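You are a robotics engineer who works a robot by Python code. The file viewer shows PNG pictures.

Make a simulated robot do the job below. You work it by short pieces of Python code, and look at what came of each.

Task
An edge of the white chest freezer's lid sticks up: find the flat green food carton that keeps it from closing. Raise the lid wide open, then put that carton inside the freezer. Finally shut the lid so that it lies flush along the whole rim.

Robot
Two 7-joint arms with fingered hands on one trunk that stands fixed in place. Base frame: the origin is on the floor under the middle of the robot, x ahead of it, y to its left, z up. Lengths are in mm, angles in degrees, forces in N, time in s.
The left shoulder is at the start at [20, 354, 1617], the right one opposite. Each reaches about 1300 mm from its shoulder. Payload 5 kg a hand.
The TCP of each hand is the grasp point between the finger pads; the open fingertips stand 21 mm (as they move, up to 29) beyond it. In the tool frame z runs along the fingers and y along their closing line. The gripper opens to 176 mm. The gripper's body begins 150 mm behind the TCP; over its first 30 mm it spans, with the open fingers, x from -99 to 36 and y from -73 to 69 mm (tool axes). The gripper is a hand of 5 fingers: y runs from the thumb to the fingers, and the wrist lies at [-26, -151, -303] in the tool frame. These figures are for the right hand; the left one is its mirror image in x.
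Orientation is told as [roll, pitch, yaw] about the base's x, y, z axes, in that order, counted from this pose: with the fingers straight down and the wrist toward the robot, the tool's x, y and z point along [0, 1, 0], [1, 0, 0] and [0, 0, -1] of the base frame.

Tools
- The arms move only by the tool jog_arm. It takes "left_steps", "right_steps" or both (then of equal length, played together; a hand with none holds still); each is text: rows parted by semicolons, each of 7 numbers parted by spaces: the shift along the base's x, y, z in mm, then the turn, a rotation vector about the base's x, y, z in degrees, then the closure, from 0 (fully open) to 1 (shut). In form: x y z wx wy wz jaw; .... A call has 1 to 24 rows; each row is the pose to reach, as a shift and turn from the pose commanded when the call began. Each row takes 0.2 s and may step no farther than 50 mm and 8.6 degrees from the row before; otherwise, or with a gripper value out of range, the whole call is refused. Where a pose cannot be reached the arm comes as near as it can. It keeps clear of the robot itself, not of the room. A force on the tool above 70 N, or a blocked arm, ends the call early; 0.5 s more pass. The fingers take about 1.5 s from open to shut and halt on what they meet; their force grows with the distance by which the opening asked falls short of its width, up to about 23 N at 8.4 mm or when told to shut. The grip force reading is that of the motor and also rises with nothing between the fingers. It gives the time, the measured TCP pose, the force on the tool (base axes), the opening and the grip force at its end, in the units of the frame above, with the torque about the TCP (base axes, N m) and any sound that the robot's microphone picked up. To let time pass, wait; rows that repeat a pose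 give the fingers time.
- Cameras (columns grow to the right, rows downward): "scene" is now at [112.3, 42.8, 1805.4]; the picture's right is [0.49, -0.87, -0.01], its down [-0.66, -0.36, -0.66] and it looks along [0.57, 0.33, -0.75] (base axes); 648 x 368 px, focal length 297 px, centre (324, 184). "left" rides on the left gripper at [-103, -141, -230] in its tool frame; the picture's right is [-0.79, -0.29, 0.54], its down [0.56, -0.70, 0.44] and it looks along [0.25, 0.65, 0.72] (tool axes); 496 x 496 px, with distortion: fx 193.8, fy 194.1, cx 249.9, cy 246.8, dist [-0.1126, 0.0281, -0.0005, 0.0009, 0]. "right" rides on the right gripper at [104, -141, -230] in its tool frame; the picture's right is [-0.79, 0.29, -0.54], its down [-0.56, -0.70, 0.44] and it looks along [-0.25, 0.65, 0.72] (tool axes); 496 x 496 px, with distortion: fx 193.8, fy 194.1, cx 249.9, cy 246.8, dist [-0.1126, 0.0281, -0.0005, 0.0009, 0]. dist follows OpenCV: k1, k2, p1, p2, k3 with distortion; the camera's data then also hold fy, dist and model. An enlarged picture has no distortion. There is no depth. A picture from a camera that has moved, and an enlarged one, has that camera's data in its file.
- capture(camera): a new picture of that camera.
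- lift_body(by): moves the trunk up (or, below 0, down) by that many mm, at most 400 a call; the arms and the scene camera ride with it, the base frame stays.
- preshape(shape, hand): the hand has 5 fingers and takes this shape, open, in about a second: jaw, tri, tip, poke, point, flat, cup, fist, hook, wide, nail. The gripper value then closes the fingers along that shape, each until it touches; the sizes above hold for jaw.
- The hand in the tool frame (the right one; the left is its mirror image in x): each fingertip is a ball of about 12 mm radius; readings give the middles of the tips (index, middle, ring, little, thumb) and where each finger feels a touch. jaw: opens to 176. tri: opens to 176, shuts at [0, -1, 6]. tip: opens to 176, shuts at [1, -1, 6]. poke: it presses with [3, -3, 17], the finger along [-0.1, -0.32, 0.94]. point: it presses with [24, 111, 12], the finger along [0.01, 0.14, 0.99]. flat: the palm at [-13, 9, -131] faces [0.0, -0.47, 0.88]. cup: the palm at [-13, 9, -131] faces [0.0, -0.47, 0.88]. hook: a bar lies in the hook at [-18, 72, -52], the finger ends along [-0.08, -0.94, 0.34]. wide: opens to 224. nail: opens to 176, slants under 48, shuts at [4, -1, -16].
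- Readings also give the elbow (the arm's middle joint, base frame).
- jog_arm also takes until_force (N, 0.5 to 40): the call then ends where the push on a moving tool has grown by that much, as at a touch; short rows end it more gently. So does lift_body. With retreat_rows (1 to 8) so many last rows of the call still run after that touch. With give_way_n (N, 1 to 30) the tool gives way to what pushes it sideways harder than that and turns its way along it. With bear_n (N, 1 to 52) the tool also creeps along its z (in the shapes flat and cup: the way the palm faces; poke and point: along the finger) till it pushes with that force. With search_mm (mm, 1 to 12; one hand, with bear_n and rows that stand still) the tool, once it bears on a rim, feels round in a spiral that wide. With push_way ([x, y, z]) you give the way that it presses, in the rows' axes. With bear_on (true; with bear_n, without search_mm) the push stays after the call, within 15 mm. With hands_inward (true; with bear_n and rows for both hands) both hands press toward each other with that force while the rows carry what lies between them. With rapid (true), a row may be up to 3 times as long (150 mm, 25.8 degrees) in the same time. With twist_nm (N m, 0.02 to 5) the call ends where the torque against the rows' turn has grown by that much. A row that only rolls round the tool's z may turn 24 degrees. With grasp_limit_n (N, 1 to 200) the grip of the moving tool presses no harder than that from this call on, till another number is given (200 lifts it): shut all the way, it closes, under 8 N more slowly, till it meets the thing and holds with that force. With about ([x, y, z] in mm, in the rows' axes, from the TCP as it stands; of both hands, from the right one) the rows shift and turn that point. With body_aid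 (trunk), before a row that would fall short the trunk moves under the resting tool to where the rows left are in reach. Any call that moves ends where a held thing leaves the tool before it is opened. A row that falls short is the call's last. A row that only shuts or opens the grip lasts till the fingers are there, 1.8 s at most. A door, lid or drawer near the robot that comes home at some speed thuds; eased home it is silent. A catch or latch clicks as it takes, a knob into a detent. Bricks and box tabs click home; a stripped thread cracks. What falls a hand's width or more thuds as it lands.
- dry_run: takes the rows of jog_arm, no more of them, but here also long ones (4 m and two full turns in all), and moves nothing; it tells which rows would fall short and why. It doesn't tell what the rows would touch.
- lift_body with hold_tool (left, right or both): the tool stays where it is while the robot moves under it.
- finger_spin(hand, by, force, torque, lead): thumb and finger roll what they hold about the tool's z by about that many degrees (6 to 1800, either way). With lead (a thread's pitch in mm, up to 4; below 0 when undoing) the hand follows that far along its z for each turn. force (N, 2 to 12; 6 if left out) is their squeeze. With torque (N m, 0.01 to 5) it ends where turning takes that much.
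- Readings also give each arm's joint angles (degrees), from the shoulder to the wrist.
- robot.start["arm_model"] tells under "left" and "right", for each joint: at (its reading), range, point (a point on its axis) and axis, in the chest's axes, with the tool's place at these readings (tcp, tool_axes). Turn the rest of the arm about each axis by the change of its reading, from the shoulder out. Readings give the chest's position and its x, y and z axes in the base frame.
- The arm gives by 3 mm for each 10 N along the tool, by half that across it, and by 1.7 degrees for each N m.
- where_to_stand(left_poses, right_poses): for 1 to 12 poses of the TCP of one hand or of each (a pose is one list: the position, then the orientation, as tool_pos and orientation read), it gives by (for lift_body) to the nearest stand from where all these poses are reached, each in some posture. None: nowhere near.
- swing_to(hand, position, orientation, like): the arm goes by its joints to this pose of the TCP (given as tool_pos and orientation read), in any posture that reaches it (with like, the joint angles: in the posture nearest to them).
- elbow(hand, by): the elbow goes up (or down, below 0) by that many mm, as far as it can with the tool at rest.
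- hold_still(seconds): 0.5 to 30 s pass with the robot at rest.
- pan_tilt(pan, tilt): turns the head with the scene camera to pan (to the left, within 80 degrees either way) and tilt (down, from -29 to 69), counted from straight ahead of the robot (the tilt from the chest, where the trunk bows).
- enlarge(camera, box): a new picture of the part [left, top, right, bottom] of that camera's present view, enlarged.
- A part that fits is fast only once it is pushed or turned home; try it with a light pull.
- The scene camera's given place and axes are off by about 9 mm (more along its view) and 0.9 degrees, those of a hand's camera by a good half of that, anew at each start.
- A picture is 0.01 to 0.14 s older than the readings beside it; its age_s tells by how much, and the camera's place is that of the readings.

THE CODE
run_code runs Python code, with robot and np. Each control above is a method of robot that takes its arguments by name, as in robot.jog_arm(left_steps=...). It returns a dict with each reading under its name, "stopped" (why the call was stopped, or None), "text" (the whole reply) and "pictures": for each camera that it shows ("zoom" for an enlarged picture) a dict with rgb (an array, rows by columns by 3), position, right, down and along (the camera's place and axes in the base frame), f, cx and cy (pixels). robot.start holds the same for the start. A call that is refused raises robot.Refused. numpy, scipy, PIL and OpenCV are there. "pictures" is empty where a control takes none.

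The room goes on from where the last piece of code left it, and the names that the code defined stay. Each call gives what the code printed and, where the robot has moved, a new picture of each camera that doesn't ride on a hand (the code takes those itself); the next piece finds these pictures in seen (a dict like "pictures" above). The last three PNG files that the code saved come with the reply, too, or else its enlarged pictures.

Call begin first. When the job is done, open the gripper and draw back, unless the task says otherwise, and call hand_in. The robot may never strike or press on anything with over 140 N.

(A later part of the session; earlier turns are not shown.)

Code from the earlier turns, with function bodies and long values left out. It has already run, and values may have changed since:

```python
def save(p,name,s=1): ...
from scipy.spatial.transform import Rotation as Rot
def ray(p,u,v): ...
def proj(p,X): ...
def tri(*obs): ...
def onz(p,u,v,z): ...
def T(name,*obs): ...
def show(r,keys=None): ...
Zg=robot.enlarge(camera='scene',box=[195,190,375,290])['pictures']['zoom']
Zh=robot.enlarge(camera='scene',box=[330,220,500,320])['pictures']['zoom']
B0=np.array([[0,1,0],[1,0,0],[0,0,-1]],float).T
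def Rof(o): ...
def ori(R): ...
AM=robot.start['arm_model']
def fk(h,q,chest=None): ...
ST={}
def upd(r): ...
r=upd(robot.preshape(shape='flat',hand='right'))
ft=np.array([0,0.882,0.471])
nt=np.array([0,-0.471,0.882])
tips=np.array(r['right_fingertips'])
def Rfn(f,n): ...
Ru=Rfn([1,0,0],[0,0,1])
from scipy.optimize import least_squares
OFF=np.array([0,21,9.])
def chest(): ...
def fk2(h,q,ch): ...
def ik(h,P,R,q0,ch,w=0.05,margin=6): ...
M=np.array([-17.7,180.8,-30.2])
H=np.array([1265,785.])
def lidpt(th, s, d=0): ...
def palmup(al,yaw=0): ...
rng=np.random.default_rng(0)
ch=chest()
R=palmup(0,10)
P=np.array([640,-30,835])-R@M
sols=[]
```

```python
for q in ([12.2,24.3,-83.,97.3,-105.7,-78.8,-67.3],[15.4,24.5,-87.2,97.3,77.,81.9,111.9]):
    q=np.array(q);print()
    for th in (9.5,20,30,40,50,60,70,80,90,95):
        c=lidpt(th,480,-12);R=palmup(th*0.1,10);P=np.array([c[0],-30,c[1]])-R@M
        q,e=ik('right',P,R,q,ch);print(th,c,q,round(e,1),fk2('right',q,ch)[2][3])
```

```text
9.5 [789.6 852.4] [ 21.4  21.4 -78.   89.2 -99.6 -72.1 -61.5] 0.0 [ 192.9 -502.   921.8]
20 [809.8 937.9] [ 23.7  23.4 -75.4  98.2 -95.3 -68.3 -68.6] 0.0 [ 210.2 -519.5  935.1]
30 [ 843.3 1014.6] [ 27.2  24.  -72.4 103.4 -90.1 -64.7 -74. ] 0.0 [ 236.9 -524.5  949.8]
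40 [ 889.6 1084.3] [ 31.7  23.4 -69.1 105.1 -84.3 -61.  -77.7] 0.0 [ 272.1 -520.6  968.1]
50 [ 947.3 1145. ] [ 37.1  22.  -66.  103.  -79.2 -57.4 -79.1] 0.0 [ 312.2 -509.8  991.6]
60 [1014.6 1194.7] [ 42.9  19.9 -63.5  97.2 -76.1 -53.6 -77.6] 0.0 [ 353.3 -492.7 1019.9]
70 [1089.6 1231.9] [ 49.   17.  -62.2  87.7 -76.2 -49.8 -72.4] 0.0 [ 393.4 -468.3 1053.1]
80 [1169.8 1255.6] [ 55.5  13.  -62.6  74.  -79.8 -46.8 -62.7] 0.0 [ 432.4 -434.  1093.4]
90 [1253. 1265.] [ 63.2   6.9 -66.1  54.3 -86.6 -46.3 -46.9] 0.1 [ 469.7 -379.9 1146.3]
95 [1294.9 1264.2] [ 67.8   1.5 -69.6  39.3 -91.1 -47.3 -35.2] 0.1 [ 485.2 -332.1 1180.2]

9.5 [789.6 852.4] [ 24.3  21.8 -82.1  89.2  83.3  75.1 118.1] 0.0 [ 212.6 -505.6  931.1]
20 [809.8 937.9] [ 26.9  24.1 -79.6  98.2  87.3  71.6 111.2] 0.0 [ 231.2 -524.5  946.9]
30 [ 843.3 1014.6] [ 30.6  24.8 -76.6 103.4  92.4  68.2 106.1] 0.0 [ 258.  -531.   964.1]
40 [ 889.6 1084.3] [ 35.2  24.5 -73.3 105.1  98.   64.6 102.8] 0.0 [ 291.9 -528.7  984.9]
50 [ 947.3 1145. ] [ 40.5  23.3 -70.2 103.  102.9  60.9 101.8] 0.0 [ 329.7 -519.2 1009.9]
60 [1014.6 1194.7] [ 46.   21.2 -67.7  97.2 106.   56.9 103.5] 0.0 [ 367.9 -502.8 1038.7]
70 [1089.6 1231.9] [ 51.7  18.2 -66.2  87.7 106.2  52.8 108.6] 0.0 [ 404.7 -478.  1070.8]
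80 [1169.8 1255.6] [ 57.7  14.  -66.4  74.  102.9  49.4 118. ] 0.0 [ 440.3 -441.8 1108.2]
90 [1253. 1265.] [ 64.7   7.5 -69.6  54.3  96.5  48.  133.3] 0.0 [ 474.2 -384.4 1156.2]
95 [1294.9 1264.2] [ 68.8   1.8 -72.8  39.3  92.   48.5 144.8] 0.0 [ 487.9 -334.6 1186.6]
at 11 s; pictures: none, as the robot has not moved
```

```python
CMD={}
def pose(h): return np.array(ST[h+'_tool_pos'],float),Rof(ST[h+'_orientation'])
def sync(h): CMD[h]=pose(h)
sync('left');sync('right')
GR={'left':0.0,'right':0.0}
def rows_to(h,way,step=40,astep=7,g=None):
    P0,R0=CMD[h];out=[];Pp,Rp=P0,R0;g0=GR[h] if g is None else g
    for P,R in way:
        P=np.array(P,float);rv=Rot.from_matrix(R@Rp.T).as_rotvec()
        n=max(1,int(np.ceil(max(np.linalg.norm(P-Pp)/step,np.degrees(np.linalg.norm(rv))/astep))))
        for i in range(1,n+1):
            out.append((Pp+(P-Pp)*i/n,Rot.from_rotvec(rv*i/n).as_matrix()@Rp,g0))
        Pp,Rp=P,R
    return out
def fmt(h,rows):
    P0,R0=CMD[h]
    return '; '.join(' '.join(f'{x:.2f}' for x in list(P-P0)+list(Rot.from_matrix(R@R0.T).as_rotvec(degrees=True)))+f' {g:.3f}' for P,R,g in rows)
def brief(h,r=None):
    print(h,'t',ST['time'],'pos',ST[h+'_tool_pos'],'ori',ST[h+'_orientation'],'F',ST[h+'_wrist_force'],'T',ST[h+'_wrist_torque'],'w',ST[h+'_grip_width'],'gf',ST[h+'_gripper_force'],'q',ST[h+'_joint angles'],'elb',ST[h+'_elbow'])
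    if r is not None:
        for k,v in r.items():
            if k not in('pictures','text','time') and v is not None and not any(s in k for s in('tool_pos','orientation','wrist_','grip_width','gripper_force','joint angles','elbow','_shape','fingertips','chest','trunk travel','head pan')): print('  ',k,v)
def go(h,way,step=40,astep=7,g=None,quiet=False,**kw):
    rows=rows_to(h,way,step,astep,g)
    if g is not None: GR[h]=g
    while rows:
        part,rows=rows[:24],rows[24:]
        r=upd(robot.jog_arm(**{h+'_steps':fmt(h,part)},**kw))
        err=np.linalg.norm(pose(h)[0]-part[-1][0])
        if r['stopped'] or err>12 or 'give_way_n' in kw or 'bear_n' in kw:
            sync(h)
            if r['stopped'] or err>12:
                print('STOP',r['stopped'],'err',round(err,1));break
        else: CMD[h]=part[-1][:2]
    if not quiet: brief(h,r)
    return r
def dry(h,way):
    P0,R0=CMD[h]
    print(robot.dry_run(**{h+'_steps':fmt(h,[(np.array(P,float),R,GR[h]) for P,R in way])})['text'])
def swing(h,P,R,like=None):
    kw={} if like is None else {'like':[float(x) for x in like]}
    r=upd(robot.swing_to(hand=h,position=[float(x) for x in P],orientation=[float(x) for x in ori(R)],**kw));sync(h);brief(h,r);return r
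def cap(c,name=None,s=None):
    p=robot.capture(camera=c)['pictures'][c]
    if name: save(p,name,s or (1.5 if c=='scene' else 2))
    return p
def zoom(c,box,name=None,s=None):
    p=robot.enlarge(camera=c,box=[int(x) for x in box])['pictures']['zoom']
    if name: save(p,name,s or (1.5 if c=='scene' else 2))
    return p
r=go('right',[([560,-200,1200],Rof([0,-20,10]))])
R=palmup(0,10);P=np.array([660,-130,1080])-R@M
q,e=ik('right',P,R,np.array([30,35,-75,110,-90,-70,-75.]),chest());print(P,q,e)
q0=np.array(ST['right_joint angles'])
for t in np.linspace(0,1,11):
    p,Rr,pts=fk2('right',q0+(q-q0)*t,chest());print(p,p+Rr@M,pts[3],pts[5])
```

```text
STOP None err 46.1
right t 13.5 pos [603.7, -185.3, 1198.2] ori [0.5, -18.3, 8.4] F [-1.1, 0.4, -1.3] T [0.02, -0.12, -0.04] w 0.1 gf 0.0 q [100.9, 49.6, -86.1, 146.2, -133.3, 89.0, -91.5] elb [371.1, -711.4, 1426.6]
   right hand out of reach, approached as far as the arm can row 8 (row 8: joint 4 at its end (1 is at the shoulder); short by 5.0 mm and 0.0 degrees)
   right joints allow a turn about the tool's z of [290.0, -50.0]
[ 520.  -172.7 1191.8] [ 20.5  41.2 -80.3 133.5 -89.1 -73.7 -87.7] 0.021018427921536326
[ 605.9 -182.9 1206.6] [ 767.8 -176.9 1294.2] [ 368.8 -711.4 1428.3] [ 348.8 -249.9 1444.8]
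[ 540.4  -84.4 1136.5] [ 714.6  -56.  1189.1] [ 379.  -706.3 1379.8] [ 364.8 -244.8 1402.5]
[ 457.8    1.6 1107.9] [ 633.9   51.1 1129.2] [ 382.3 -701.  1329.6] [ 375.1 -239.6 1357.4]
[ 379.5   68.7 1121.9] [ 550.7  136.4 1118.7] [ 378.4 -695.7 1278.7] [ 379.3 -234.5 1310.1]
[ 324.5  111.4 1169.7] [ 488.3  193.1 1148.8] [ 367.2 -690.3 1228.3] [ 377.  -229.3 1261.6]
[ 305.5  126.5 1233.8] [ 462.6  216.8 1200.7] [ 348.7 -684.9 1179.3] [ 367.9 -224.2 1212.8]
[ 325.1  112.8 1293. ] [ 478.3  205.5 1250.3] [ 323.1 -679.4 1132.9] [ 351.9 -219.1 1164.6]
[ 375.    71.4 1327.3] [ 527.3  160.2 1274. ] [ 290.8 -673.8 1090. ] [ 329.1 -213.9 1118. ]
[ 438.6    6.  1322.8] [ 590.7   84.6 1255. ] [ 252.3 -668.1 1051.7] [ 299.6 -208.8 1074.1]
[ 494.   -77.8 1275.3] [ 643.3  -15.  1187.8] [ 208.3 -662.4 1018.9] [ 263.6 -203.7 1033.6]
[ 520.  -172.7 1191.8] [ 660. -130. 1080.] [ 159.5 -656.6  992.3] [ 221.7 -198.6  997.7]
at 14 s; pictures: scene
```

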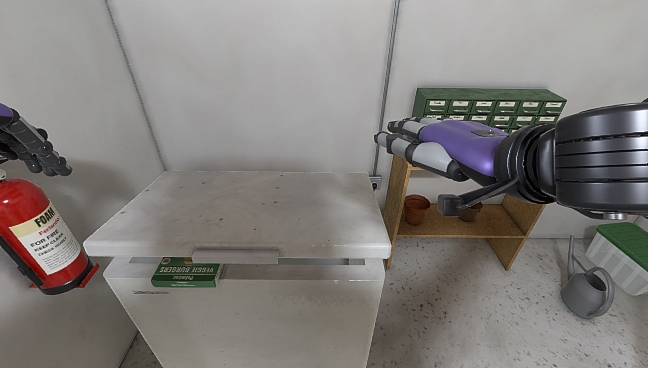

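```python
R=palmup(0,10);P=np.array([680,-130,1080])-R@M
q,e=ik('right',P,R,np.array([24,41,-80,130,-89,-73,-87.]),chest())
try:
    r=swing('right',P,R,q)
except robot.Refused as ex: print(ex)
```

```text
it found no way there; nothing moved
at 14 s; pictures: scene
```

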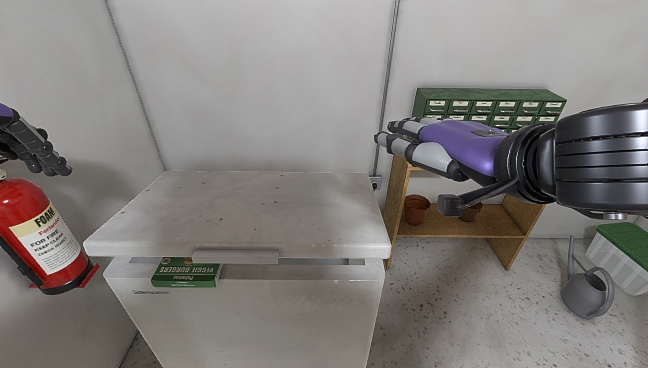

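```python
q0=np.array(ST['right_joint angles']);qT=q.copy()
for t in (0.33,0.68,1.0):
    qi=q0+(qT-q0)*t
    if t<1: qi[3]=132
    p,Rr,pts=fk2('right',qi,chest());print(qi,p,p+Rr@M)
    try: r=swing('right',p,Rr,qi)
    except robot.Refused as ex: print(ex);break
```

```text
[  75.1   46.8  -84.1  132.  -118.    35.3  -90. ] [ 490.6   71.  1110. ] [ 669.3  113.  1096. ]
right t 16.9 pos [489.6, 70.0, 1109.5] ori [54.7, 5.2, 24.1] F [-0.4, -0.3, 1.9] T [0.02, -0.04, -0.09] w 0.1 gf 0.1 q [71.9, 44.7, -81.1, 132.4, -121.5, 38.3, -88.4] elb [386.6, -678.0, 1249.5]
[  47.8   43.8  -82.1  132.  -101.8  -21.6  -88.3] [ 427.5   87.8 1287.9] [ 584.6  164.3 1229.9]
it found no way there; nothing moved
at 17 s; pictures: scene
```

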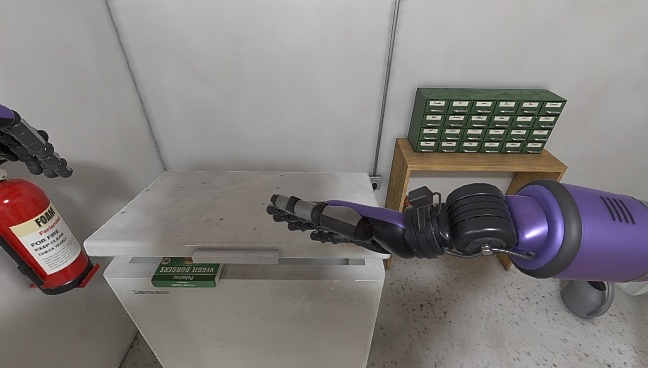

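```python
R=palmup(0,10);P=np.array([680,-130,1080])-R@M
print(CMD['right'][0],P)
Rm=Rot.from_rotvec([-60,0,0],degrees=True).as_matrix()@R
dry('right',[(np.array([680,0,1100])-Rm@M,Rm),(P,R)])
print()
dry('right',[(P,R)])
```

```text
[ 489.6   70.  1109.5] [ 540.  -172.7 1191.8]
right hand would fall short: row 1 (row 1: the arm would meet the robot's body; short by 5.0 mm and 4.0 degrees; another posture of the arm reaches the last pose; with body_aid the robot looks for a place from which the rows are in reach)
right fingertips at the last pose, as now bent (base frame): [[671.0, -169.0, 1076.0], [684.0, -127.0, 1075.0], [660.0, -93.0, 1075.0], [611.0, -62.0, 1072.0], [602.0, -233.0, 1073.0]]

every row is in reach
right fingertips at the last pose, as now bent (base frame): [[671.0, -169.0, 1076.0], [684.0, -127.0, 1075.0], [660.0, -93.0, 1075.0], [611.0, -62.0, 1072.0], [602.0, -233.0, 1073.0]]
at 17 s; pictures: scene
```

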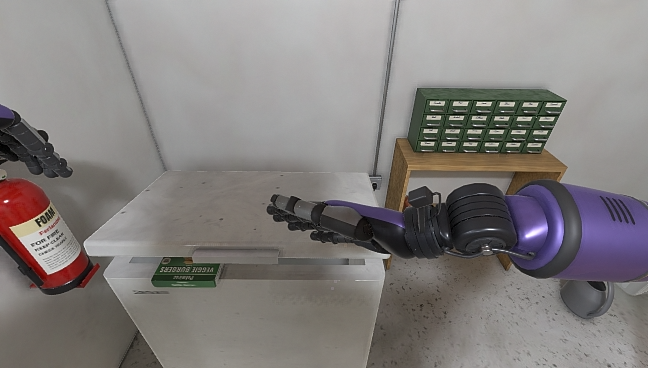

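```python
r=go('right',[(P,R)],step=30,astep=6)
cap('right','a.png')
```

```text
right t 21.9 pos [539.7, -171.3, 1191.2] ori [-179.6, 27.9, 10.2] F [-0.6, 0.6, 0.4] T [0.03, 0.14, -0.02] w 0.1 gf 0.0 q [-10.6, 24.2, -42.9, 131.8, -102.3, -38.5, -83.3] elb [-40.7, -536.0, 907.2]
   right joints allow a turn about the tool's z of [220.0, -150.0]
at 22 s; pictures: scene, a.png
```

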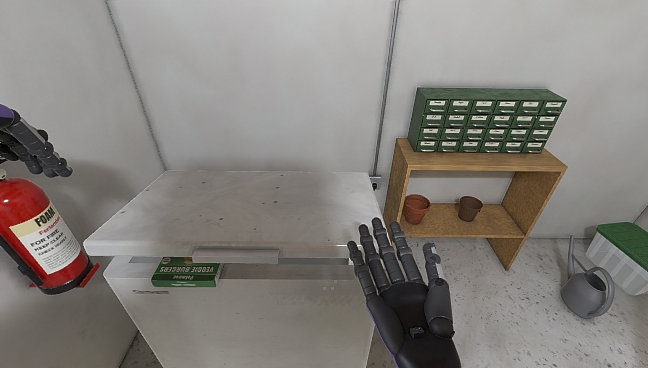

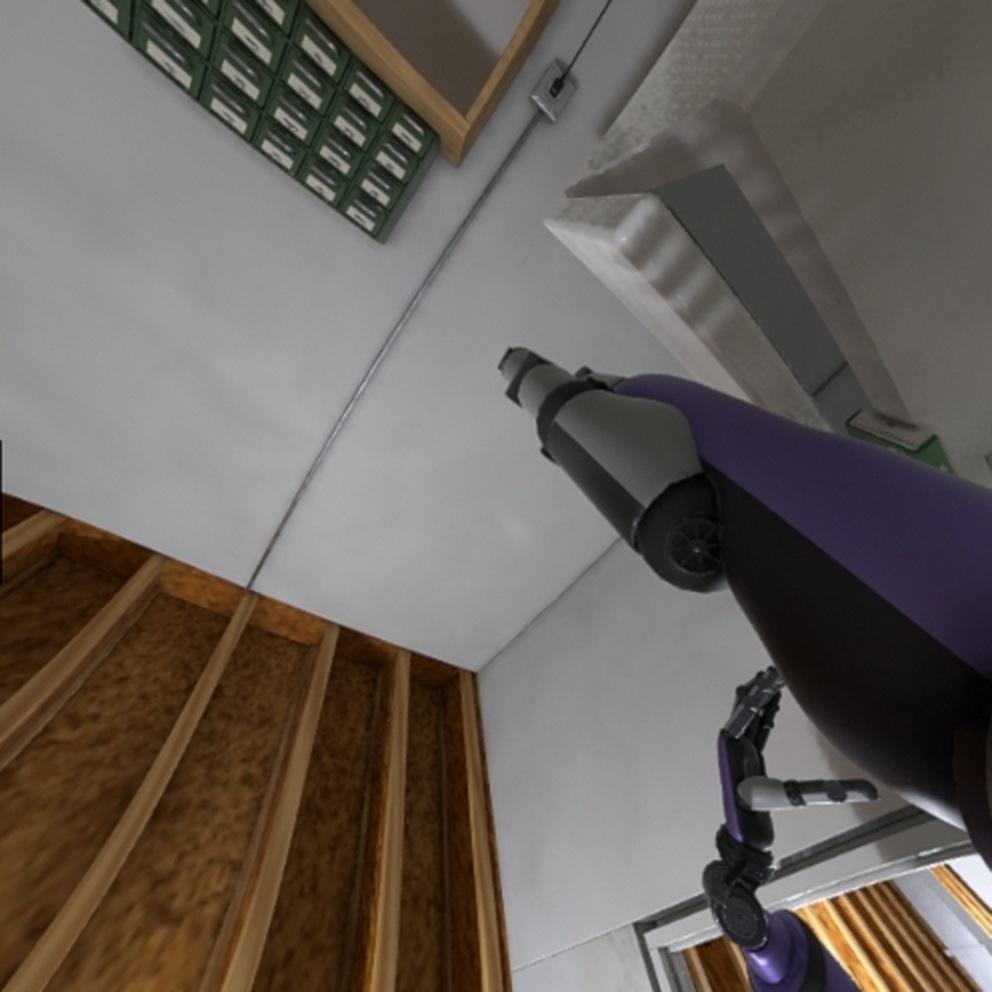

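```python
def tipP(x,y,z,R): return (np.array([x,y,z],float)-R@M,R)
R=palmup(0,5)
way=[tipP(675,-30,900,R),tipP(675,-30,835,R)]
dry('right',way)
r=go('right',way,step=30)
R2=cap('right','a.png')
Zi=zoom('right',[220,60,420,260],'b.png')
print(R2['position'])
```

```text
every row is in reach
right fingertips at the last pose, as now bent (base frame): [[662.0, -68.0, 831.0], [679.0, -27.0, 830.0], [659.0, 9.0, 830.0], [612.0, 44.0, 827.0], [588.0, -126.0, 828.0]]
right t 25.0 pos [533.4, -60.8, 947.6] ori [-179.7, 28.1, 5.0] F [0.2, 0.8, -0.3] T [-0.02, 0.0, 0.0] w 0.1 gf 0.0 q [-4.2, 12.2, -56.3, 93.0, -124.4, -62.0, -61.2] elb [-2.5, -429.0, 873.3]
   right joints allow a turn about the tool's z of [140.0, -70.0]
[ 308.9 -181.7  809.4]
at 25 s; pictures: scene, a.png, b.png
```

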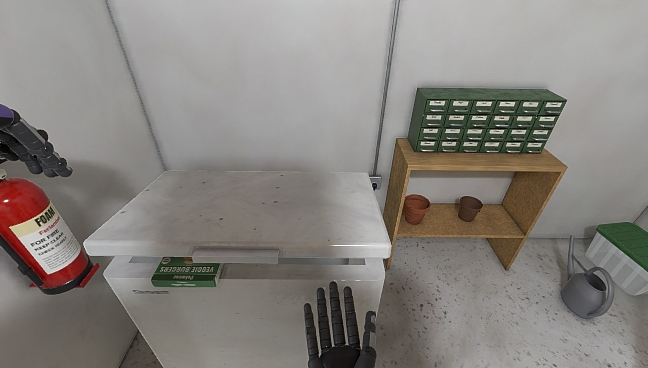

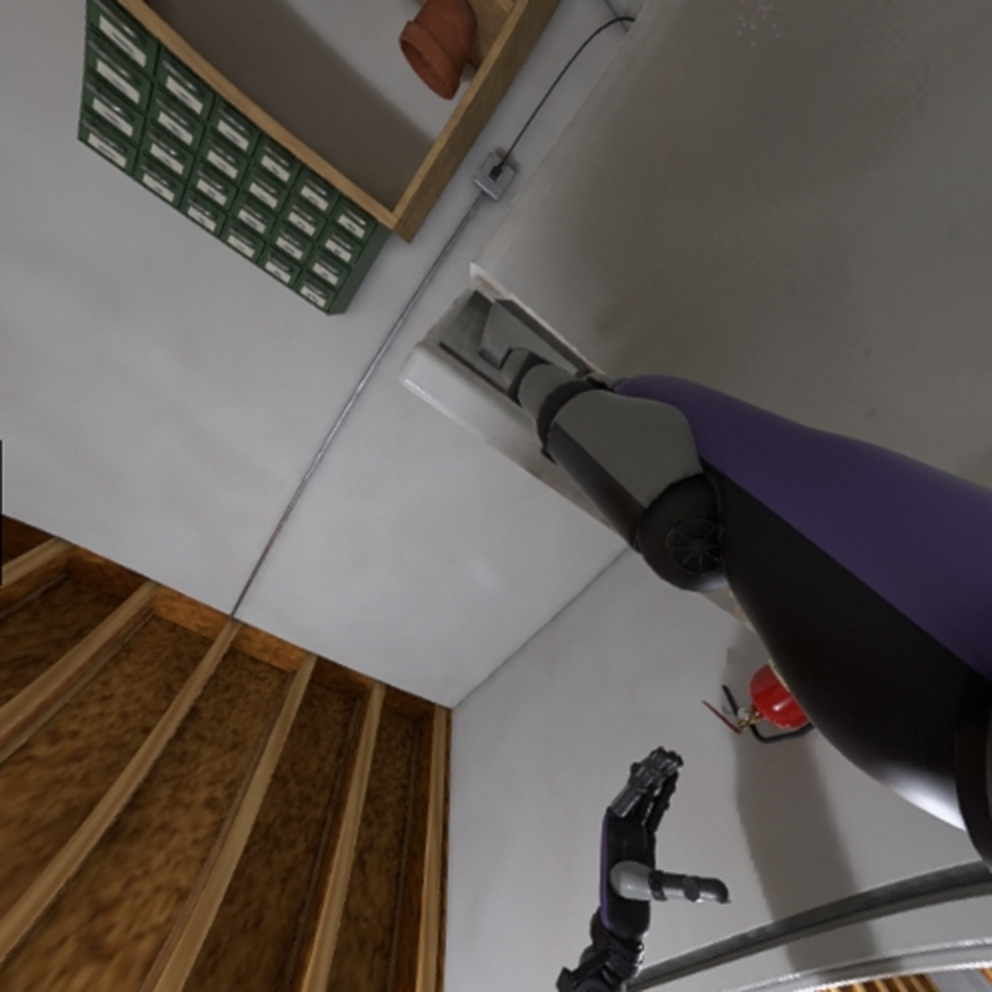

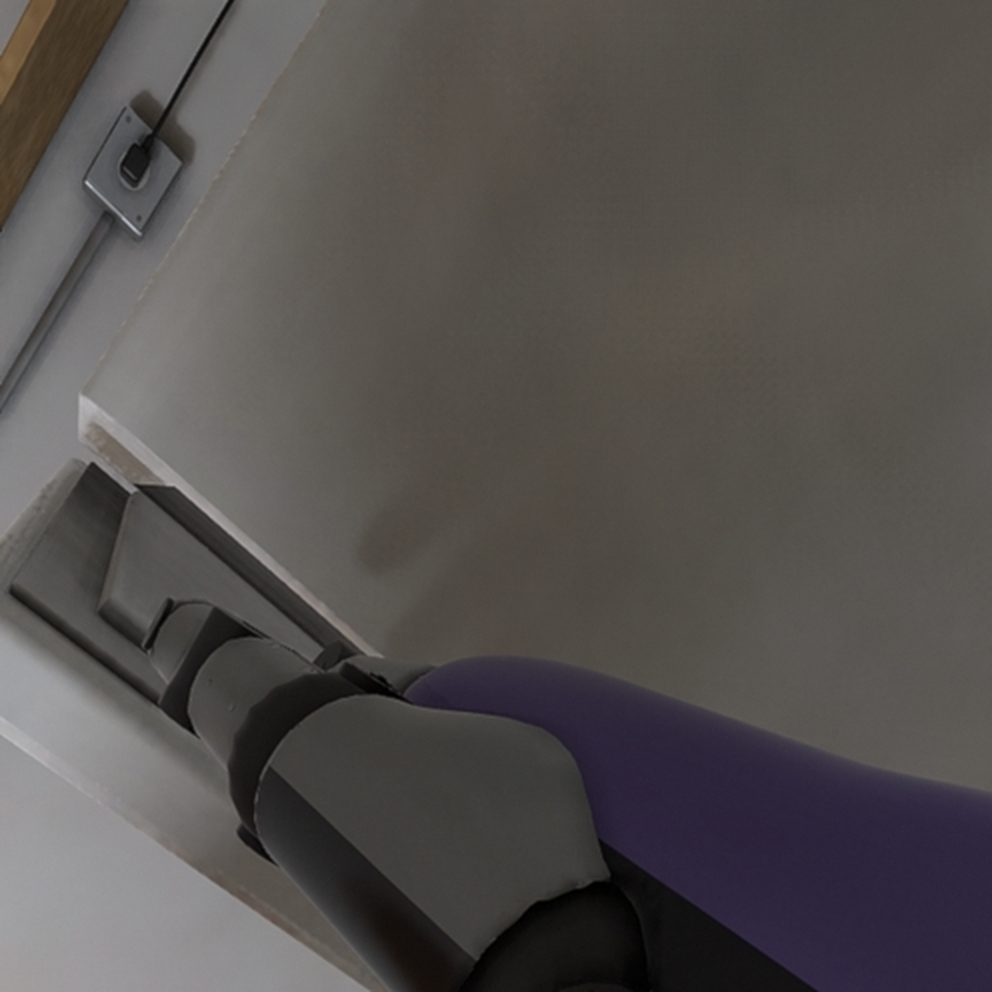

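```python
def onx(p,u,v,x):
    o,d=ray(p,u,v);return o+d*(x-o[0])/d[0]
def ony(p,u,v,y):
    o,d=ray(p,u,v);return o+d*(y-o[1])/d[1]
print('rim front',onx(Zi,90/2,397/2,730),onx(Zi,370/2,645/2,730))
print('rim back',ony(Zi,79/2,440/2,-200),onx(Zi,79/2,440/2,1265))
print('gasket FR',onx(Zi,12/2,586/2,750),onx(Zi,12/2,594/2,750))
print('liner FR',onx(Zi,100/2,606/2,830),onx(Zi,104/2,618/2,830))
print('lid top edge',onx(Zi,0,722/2,742),onx(Zi,350/2,975/2,742))
print('lid low edge',onx(Zi,0,605/2,735),onx(Zi,160/2,728/2,735))
print('rim inner corner',onz(Zh,686/1.5,386/1.5,780),onz(Zg,205/1.5,210/1.5,780))
print('rim front',onz(Zh,300/1.5,369/1.5,780),onz(Zg,200/1.5,279/1.5,780))
print('lid low front',onx(Zh,500/1.5,294/1.5,735),onx(Zg,200/1.5,178/1.5,735))
Zj=zoom('right',[190,120,310,240],'a.png')
```

```text
rim front [ 730.  -197.5  780.3] [730.  -31.8 780.3]
rim back [1052.5 -200.   785.5] [1265.  -205.2  778.6]
gasket FR [ 750.  -182.6  863.9] [ 750.  -180.6  866.9]
liner FR [ 830.  -137.1  852.5] [ 830.  -131.4  856.4]
lid top edge [ 742.  -152.1  919.6] [742.   96.6 923. ]
lid low edge [ 735.  -182.4  872.3] [735.  -87.3 873.1]
rim inner corner [ 782.8 -142.1  780. ] [789.5 645.1 780. ]
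rim front [721.4  61.5 780. ] [731.8 610.3 780. ]
lid low front [735.  -30.7 869.9] [735.  591.8 875.3]
at 25 s; pictures: a.png
```

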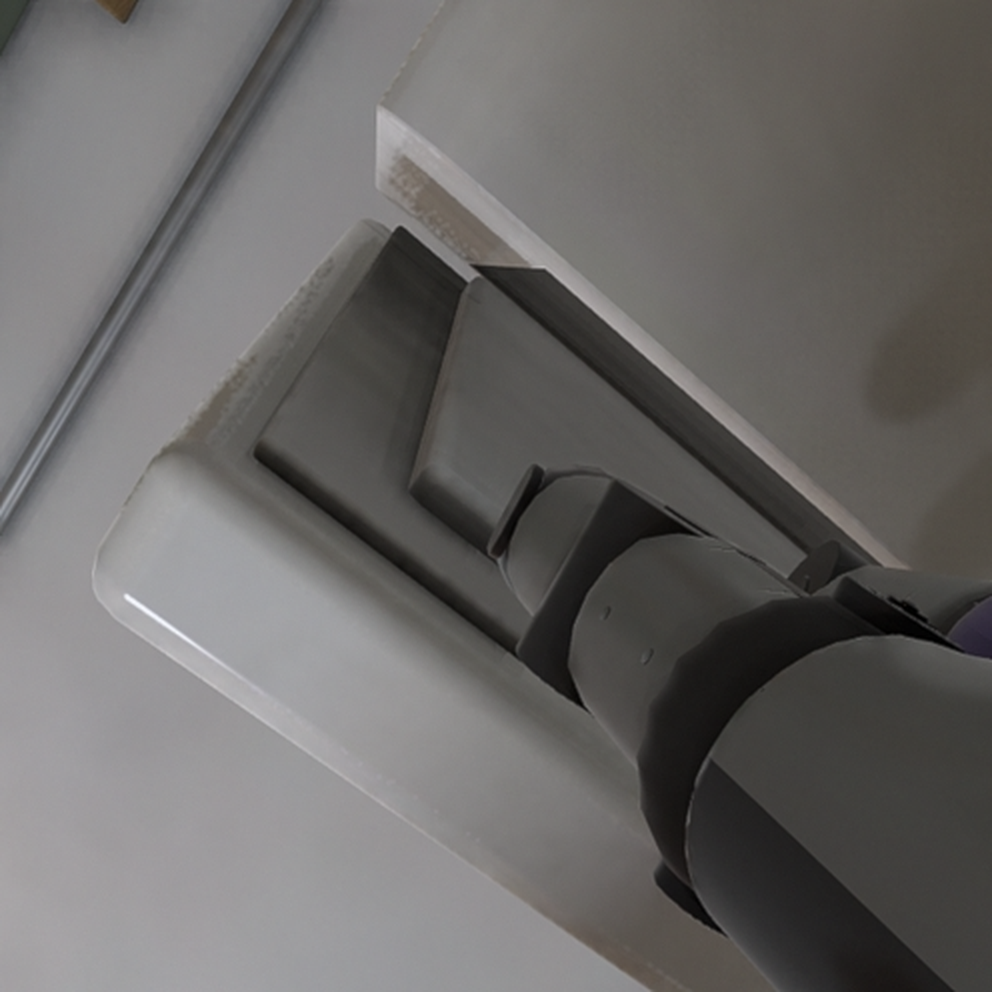

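```python
R=palmup(0,3)
r=go('right',[tipP(700,-20,824,R),tipP(775,-20,824,R)],step=15,until_force=6)
r=go('right',[tipP(778,-20,860,R)],step=5,until_force=4)
print('tip',pose('right')[0]+pose('right')[1]@M,ST['right_fingertips'])
cap('right','a.png')
```

```text
right t 29.6 pos [632.0, -43.5, 937.0] ori [-179.8, 27.7, 3.3] F [0.7, -0.5, -0.1] T [0.04, -0.05, -0.03] w 0.1 gf 0.0 q [4.1, 6.6, -53.7, 82.4, -122.2, -60.9, -58.5] elb [71.1, -382.0, 868.5]
   right joints allow a turn about the tool's z of [130.0, -50.0]
right t 31.7 pos [635.4, -43.9, 972.5] ori [-179.8, 28.0, 3.3] F [-0.4, 0.3, 0.5] T [0.01, 0.01, -0.02] w 0.1 gf 0.1 q [3.3, 7.1, -52.5, 88.0, -120.4, -57.4, -62.6] elb [65.7, -386.0, 870.2]
   right joints allow a turn about the tool's z of [140.0, -60.0]
tip [779.6 -17.7 861. ] [[21.0, 168.2, -42.8], [-18.9, 186.1, -34.2], [-57.1, 170.9, -41.6], [-96.1, 133.2, -64.7], [70.9, 99.2, -81.6]]
at 32 s; pictures: scene, a.png
```

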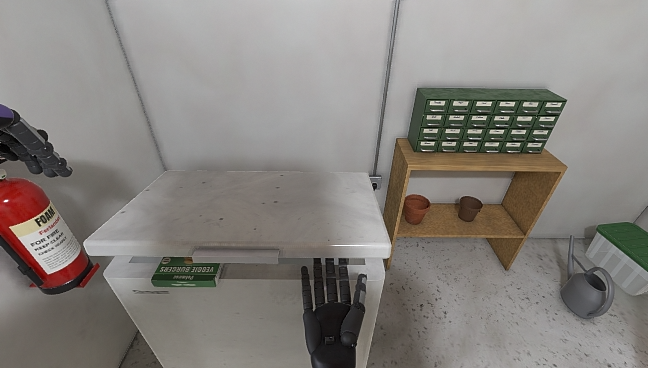

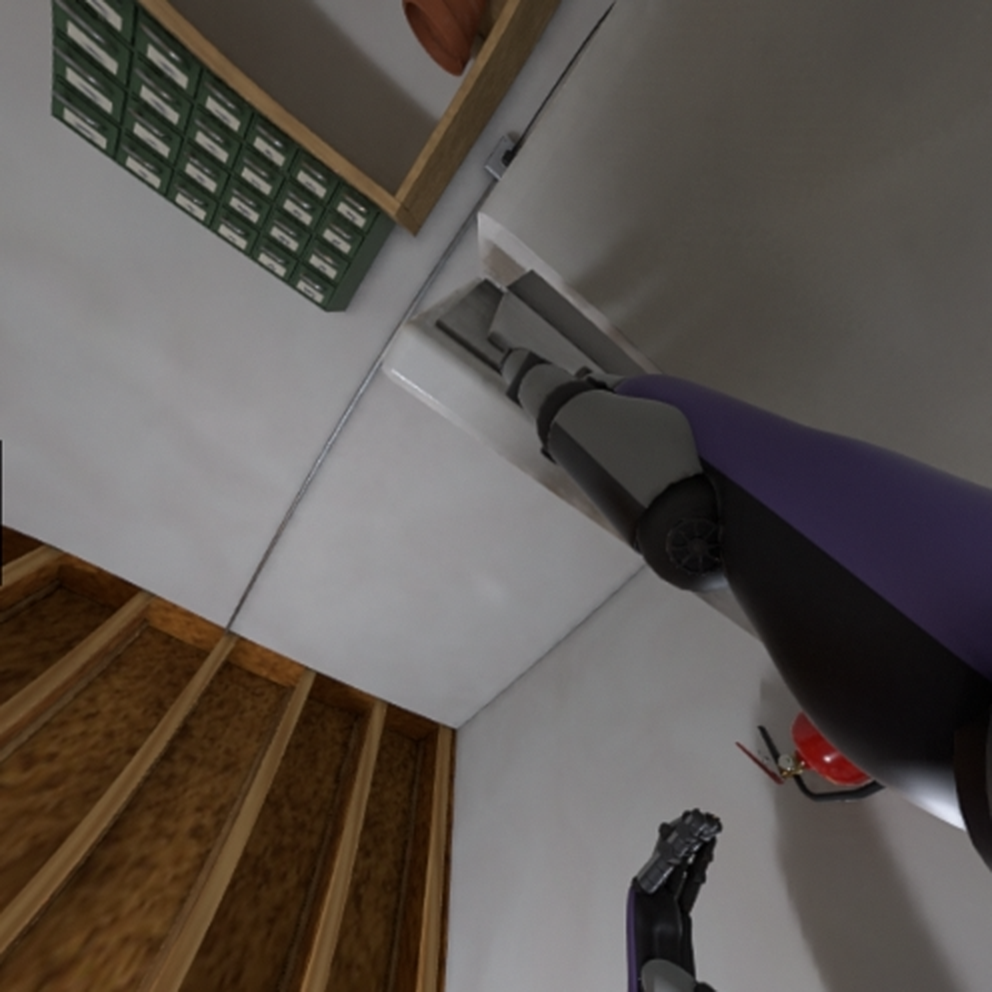

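```python
M=np.array(ST['right_fingertips'][1])
H=np.array([1265,783.])
def arc(th,s=490,y=-20,al=None,yaw=3):
    c=lidpt(th,s,-12);return tipP(c[0],y,c[1],palmup(th*0.12 if al is None else al,yaw))
print(lidpt(10,490,-12))
r=go('right',[arc(t) for t in (12,14,16,18,20)],step=10,until_force=30)
r=upd(robot.hold_still(seconds=0.6));brief('right',r)
print('tip',pose('right')[0]+pose('right')[1]@M,ST['right_fingertips'])
cap('right','a.png')
```

```text
[780.4 856.3]
right t 35.3 pos [650.6, -45.4, 1047.7] ori [-179.8, 27.6, 3.5] F [-0.1, 1.8, -7.2] T [0.0, 1.2, 0.22] w 0.1 gf 0.0 q [3.0, 7.0, -49.6, 97.1, -116.4, -50.5, -70.2] elb [65.7, -386.0, 870.2]
   right_touch [None, [-19.0, 184.6, -24.8], None, None, None]
   right joints allow a turn about the tool's z of [150.0, -60.0]
right t 35.9 pos [650.4, -45.3, 1047.3] ori [-179.7, 27.4, 3.5] F [0.5, 2.5, -8.9] T [-0.03, 1.21, 0.28] w 0.1 gf 0.1 q [3.1, 7.1, -49.7, 97.0, -116.5, -50.6, -70.1] elb [63.3, -388.7, 869.3]
   left_mean force [-0.21, 0.17, -0.17]
   right_mean force [1.2, 1.45, -8.8]
   right_touch [None, [-19.0, 185.0, -24.8], None, None, None]
tip [798.5 -17.1 931.4] [[19.3, 169.0, -43.1], [-18.9, 186.1, -34.2], [-57.1, 170.9, -41.6], [-96.1, 133.2, -64.7], [70.9, 99.2, -81.6]]
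at 36 s; pictures: scene, a.png
```

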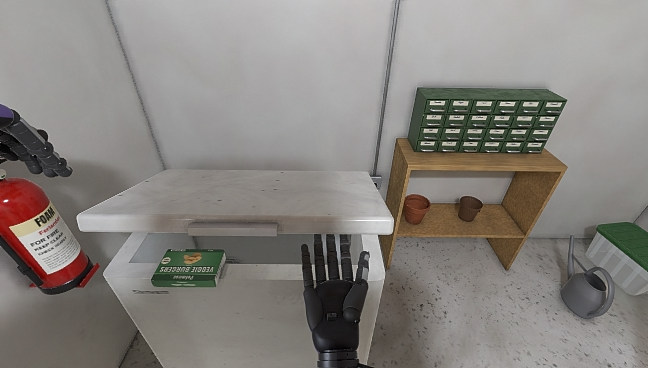

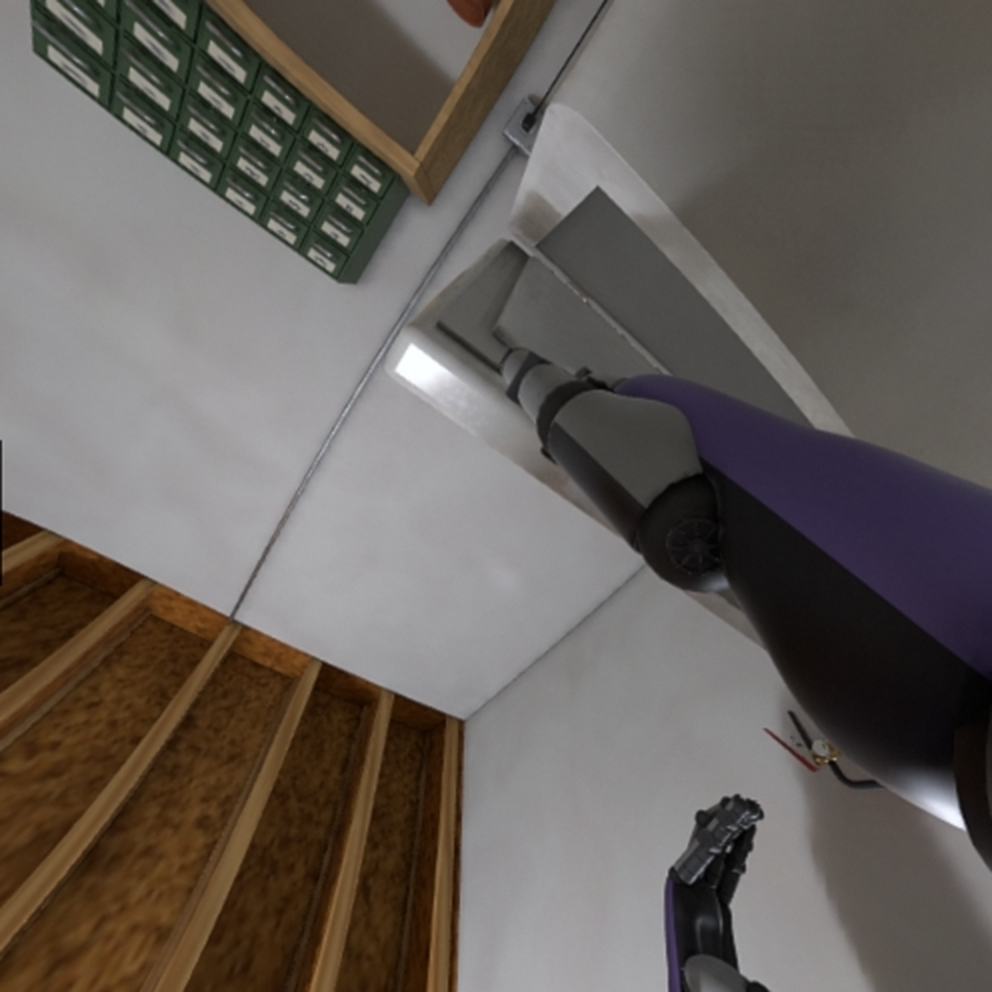

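```python
for a,b in((20,32),(32,45)):
    r=go('right',[arc(t) for t in np.linspace(a,b,7)[1:]],step=12,until_force=25,quiet=True)
    r=upd(robot.hold_still(seconds=0.5));brief('right',r)
cap('right','a.png')
```

```text
right t 40.9 pos [690.9, -45.6, 1138.9] ori [-179.9, 26.4, 3.5] F [-3.8, 1.0, -6.7] T [-0.06, 1.32, 0.27] w 0.1 gf 0.0 q [5.5, 4.0, -45.0, 103.3, -110.2, -42.3, -79.4] elb [86.5, -364.0, 870.1]
   left_mean force [-0.04, 0.2, -0.21]
   right_mean force [-3.99, 1.12, -5.59]
   right_touch [None, [-15.5, 189.8, -25.8], None, None, None]
right t 46.1 pos [752.4, -46.7, 1224.3] ori [-179.7, 24.2, 3.7] F [-3.9, 2.2, -3.9] T [0.01, 1.11, 0.3] w 0.1 gf 0.1 q [14.7, 3.1, -43.7, 103.6, -99.3, -40.2, -87.5] elb [169.4, -356.1, 887.9]
   left_mean force [-0.19, -0.12, 0.08]
   right_mean force [-4.54, 0.99, -3.56]
   right_touch [None, [-16.2, 192.8, -27.7], None, None, None]
at 46 s; pictures: scene, a.png
```

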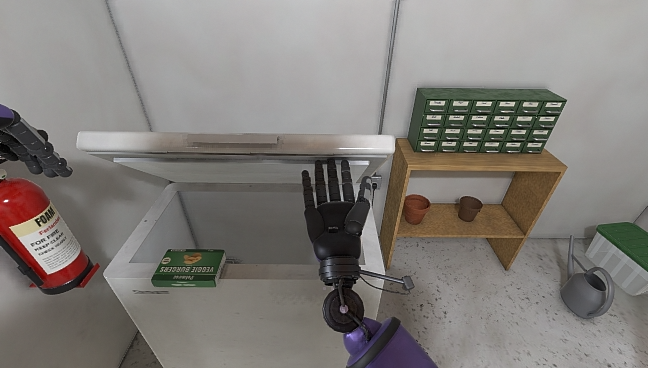

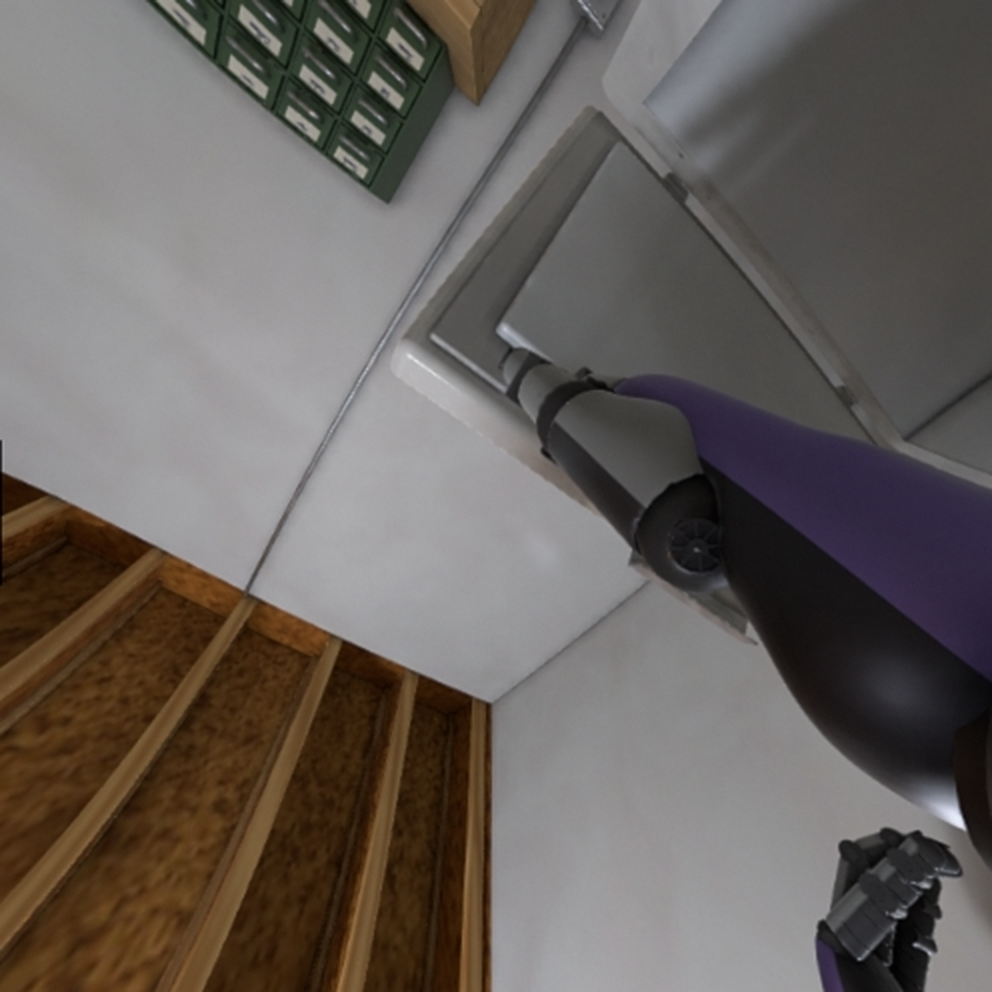

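```python
for a,b in((45,58),(58,70)):
    r=go('right',[arc(t) for t in np.linspace(a,b,7)[1:]],step=12,until_force=15,quiet=True)
    r=upd(robot.hold_still(seconds=0.5));brief('right',r)
A1=cap('scene','a.png')
r=go('right',[arc(67)],step=8,quiet=True)
r=upd(robot.hold_still(seconds=1.5));brief('right',r)
cap('right','b.png')
```

```text
right t 51.3 pos [835.4, -46.2, 1290.8] ori [-179.7, 22.1, 3.4] F [-3.6, 1.4, -1.8] T [0.07, 0.68, 0.25] w 0.1 gf 0.0 q [25.8, 1.6, -41.9, 97.0, -93.0, -38.9, -88.8] elb [257.0, -341.9, 923.3]
   left_mean force [-0.17, -0.35, 0.0]
   right_mean force [-2.96, 0.68, -2.13]
   right_touch [None, [-15.6, 194.1, -32.0], None, None, None]
right t 56.3 pos [924.8, -45.0, 1332.3] ori [-179.9, 19.9, 3.3] F [-2.1, -0.3, -0.3] T [0.02, 0.28, 0.06] w 0.1 gf 0.1 q [36.2, -0.2, -40.3, 84.9, -94.9, -38.0, -81.4] elb [334.2, -328.9, 972.9]
   left_mean force [-0.27, -0.14, 0.37]
   right_mean force [-2.09, 0.15, -0.42]
   right_touch [None, [-13.6, 195.5, -38.1], None, None, None]
right t 59.5 pos [901.6, -46.6, 1325.4] ori [-179.9, 19.7, 3.1] F [0.1, -0.2, -0.6] T [0.0, -0.03, 0.0] w 0.1 gf 0.1 q [33.9, 0.4, -40.9, 87.8, -95.3, -38.6, -82.3] elb [318.8, -334.1, 961.5]
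   left_mean force [0.31, 0.08, -0.29]
   right_mean force [-0.02, 0.06, 0.07]
at 60 s; pictures: scene, a.png, b.png
```

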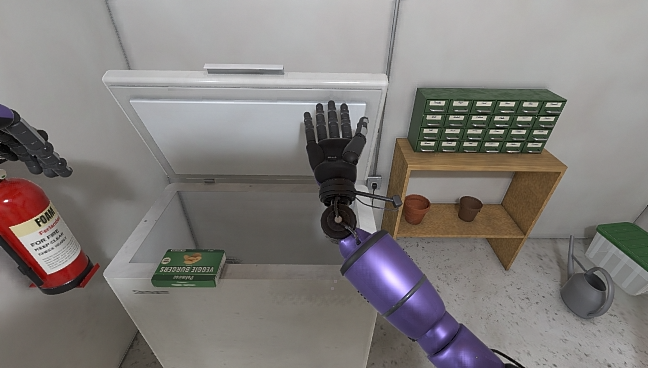

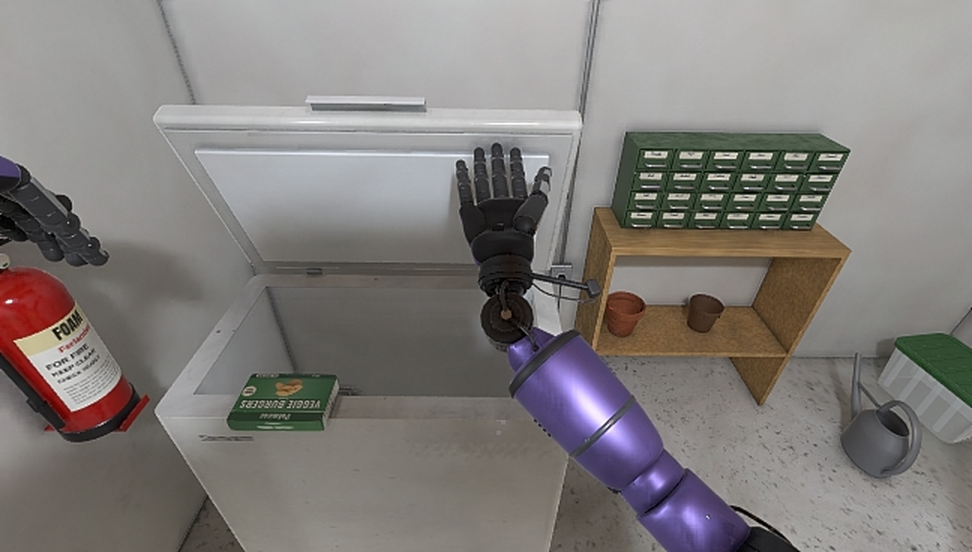

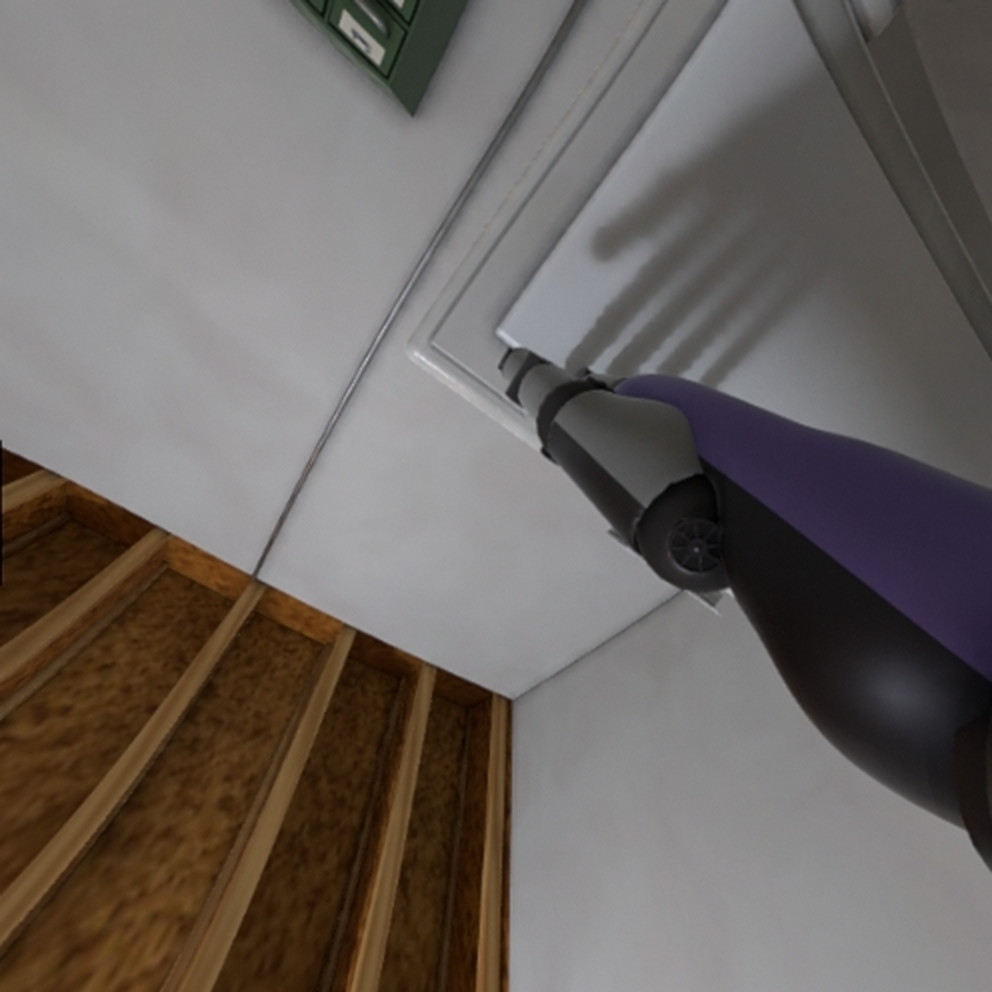

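```python
for a,b in((67,75),(75,81)):
    r=go('right',[arc(t) for t in np.linspace(a,b,7)[1:]],step=6,until_force=6,quiet=True)
    st=r['stopped']
    r=upd(robot.hold_still(seconds=0.5));brief('right',r)
    print('tip',pose('right')[0]+pose('right')[1]@M)
    if st: break
cap('right','b.png')
```

```text
right t 63.2 pos [964.0, -45.9, 1346.2] ori [-179.8, 19.1, 3.0] F [-2.6, 0.2, 1.0] T [-0.01, 0.14, 0.03] w 0.1 gf 0.1 q [41.1, -0.9, -40.5, 78.3, -96.7, -38.3, -76.4] elb [366.3, -322.3, 998.7]
   left_mean force [0.0, -0.35, 0.45]
   right_mean force [-2.3, -0.01, 0.59]
   right_touch [None, [-14.8, 195.3, -39.9], None, None, None]
tip [1127.5  -18.3 1253.1]
STOP stopped in row 9 (right hand): the force on the tool changed by as much as was asked; the commanded pose now lies on the row's line, as far along as the tool got err 19.4
right t 66.0 pos [992.7, -46.9, 1353.1] ori [-179.9, 18.9, 2.9] F [-3.3, -0.1, 1.2] T [0.01, 0.1, -0.04] w 0.1 gf 0.0 q [44.5, -1.3, -40.9, 73.3, -97.9, -38.6, -72.7] elb [388.4, -319.9, 1023.2]
   left_mean force [0.07, 0.15, -0.44]
   right_mean force [-3.47, -0.99, 1.73]
   right_touch [None, [-15.1, 193.3, -42.6], None, None, None]
tip [1156.5  -19.6 1260.5]
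at 66 s; pictures: scene, b.png
```

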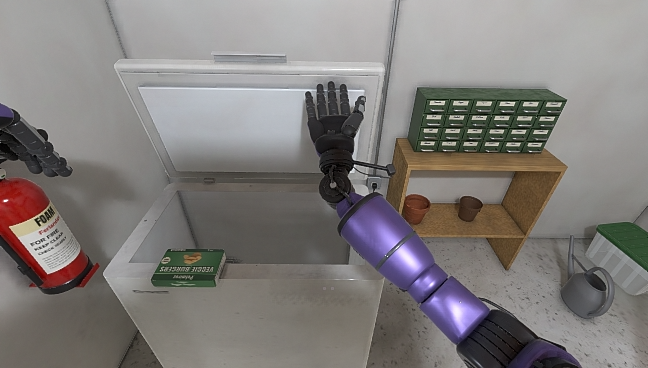

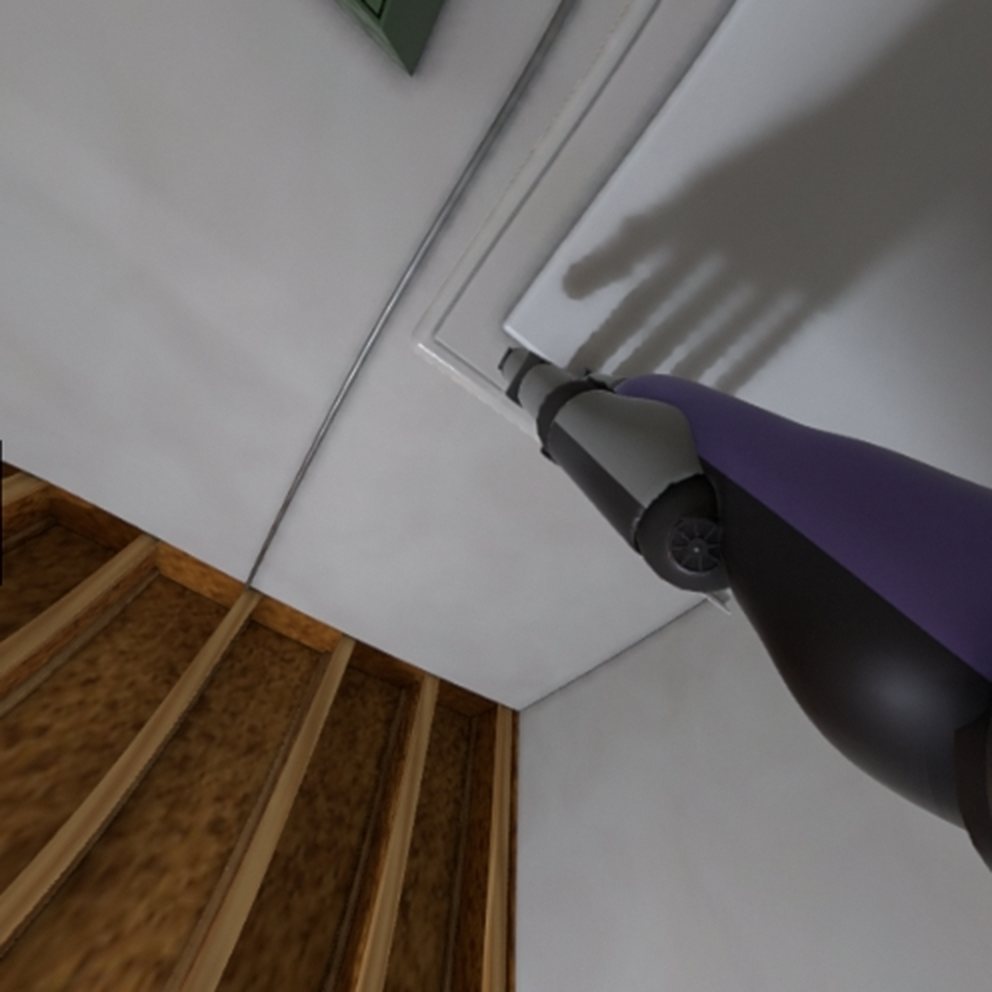

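```python
P,R=CMD['right']
r=go('right',[(P+np.array([12,0,2.5]),R)],step=2,until_force=6)
print('tip',pose('right')[0]+pose('right')[1]@M)
```

```text
STOP stopped in row 4 (right hand): the force on the tool changed by as much as was asked; the commanded pose now lies on the row's line, as far along as the tool got err 11.4
right t 67.2 pos [993.8, -47.3, 1352.6] ori [179.8, 19.5, 2.9] F [-0.7, -0.4, -0.7] T [-0.04, -0.07, -0.01] w 0.1 gf 0.0 q [44.3, -1.4, -40.4, 73.7, -97.1, -37.9, -73.9] elb [383.2, -315.9, 1018.8]
   stopped stopped in row 4 (right hand): the force on the tool changed by as much as was asked; the commanded pose now lies on the row's line, as far along as the tool got
   right joints allow a turn about the tool's z of [100.0, -50.0]
   stopped in row 4 (right hand) the force on the tool changed by as much as was asked; the commanded pose now lies on the row's line, as far along as the tool got
tip [1156.6  -20.2 1258.2]
at 67 s; pictures: scene
```

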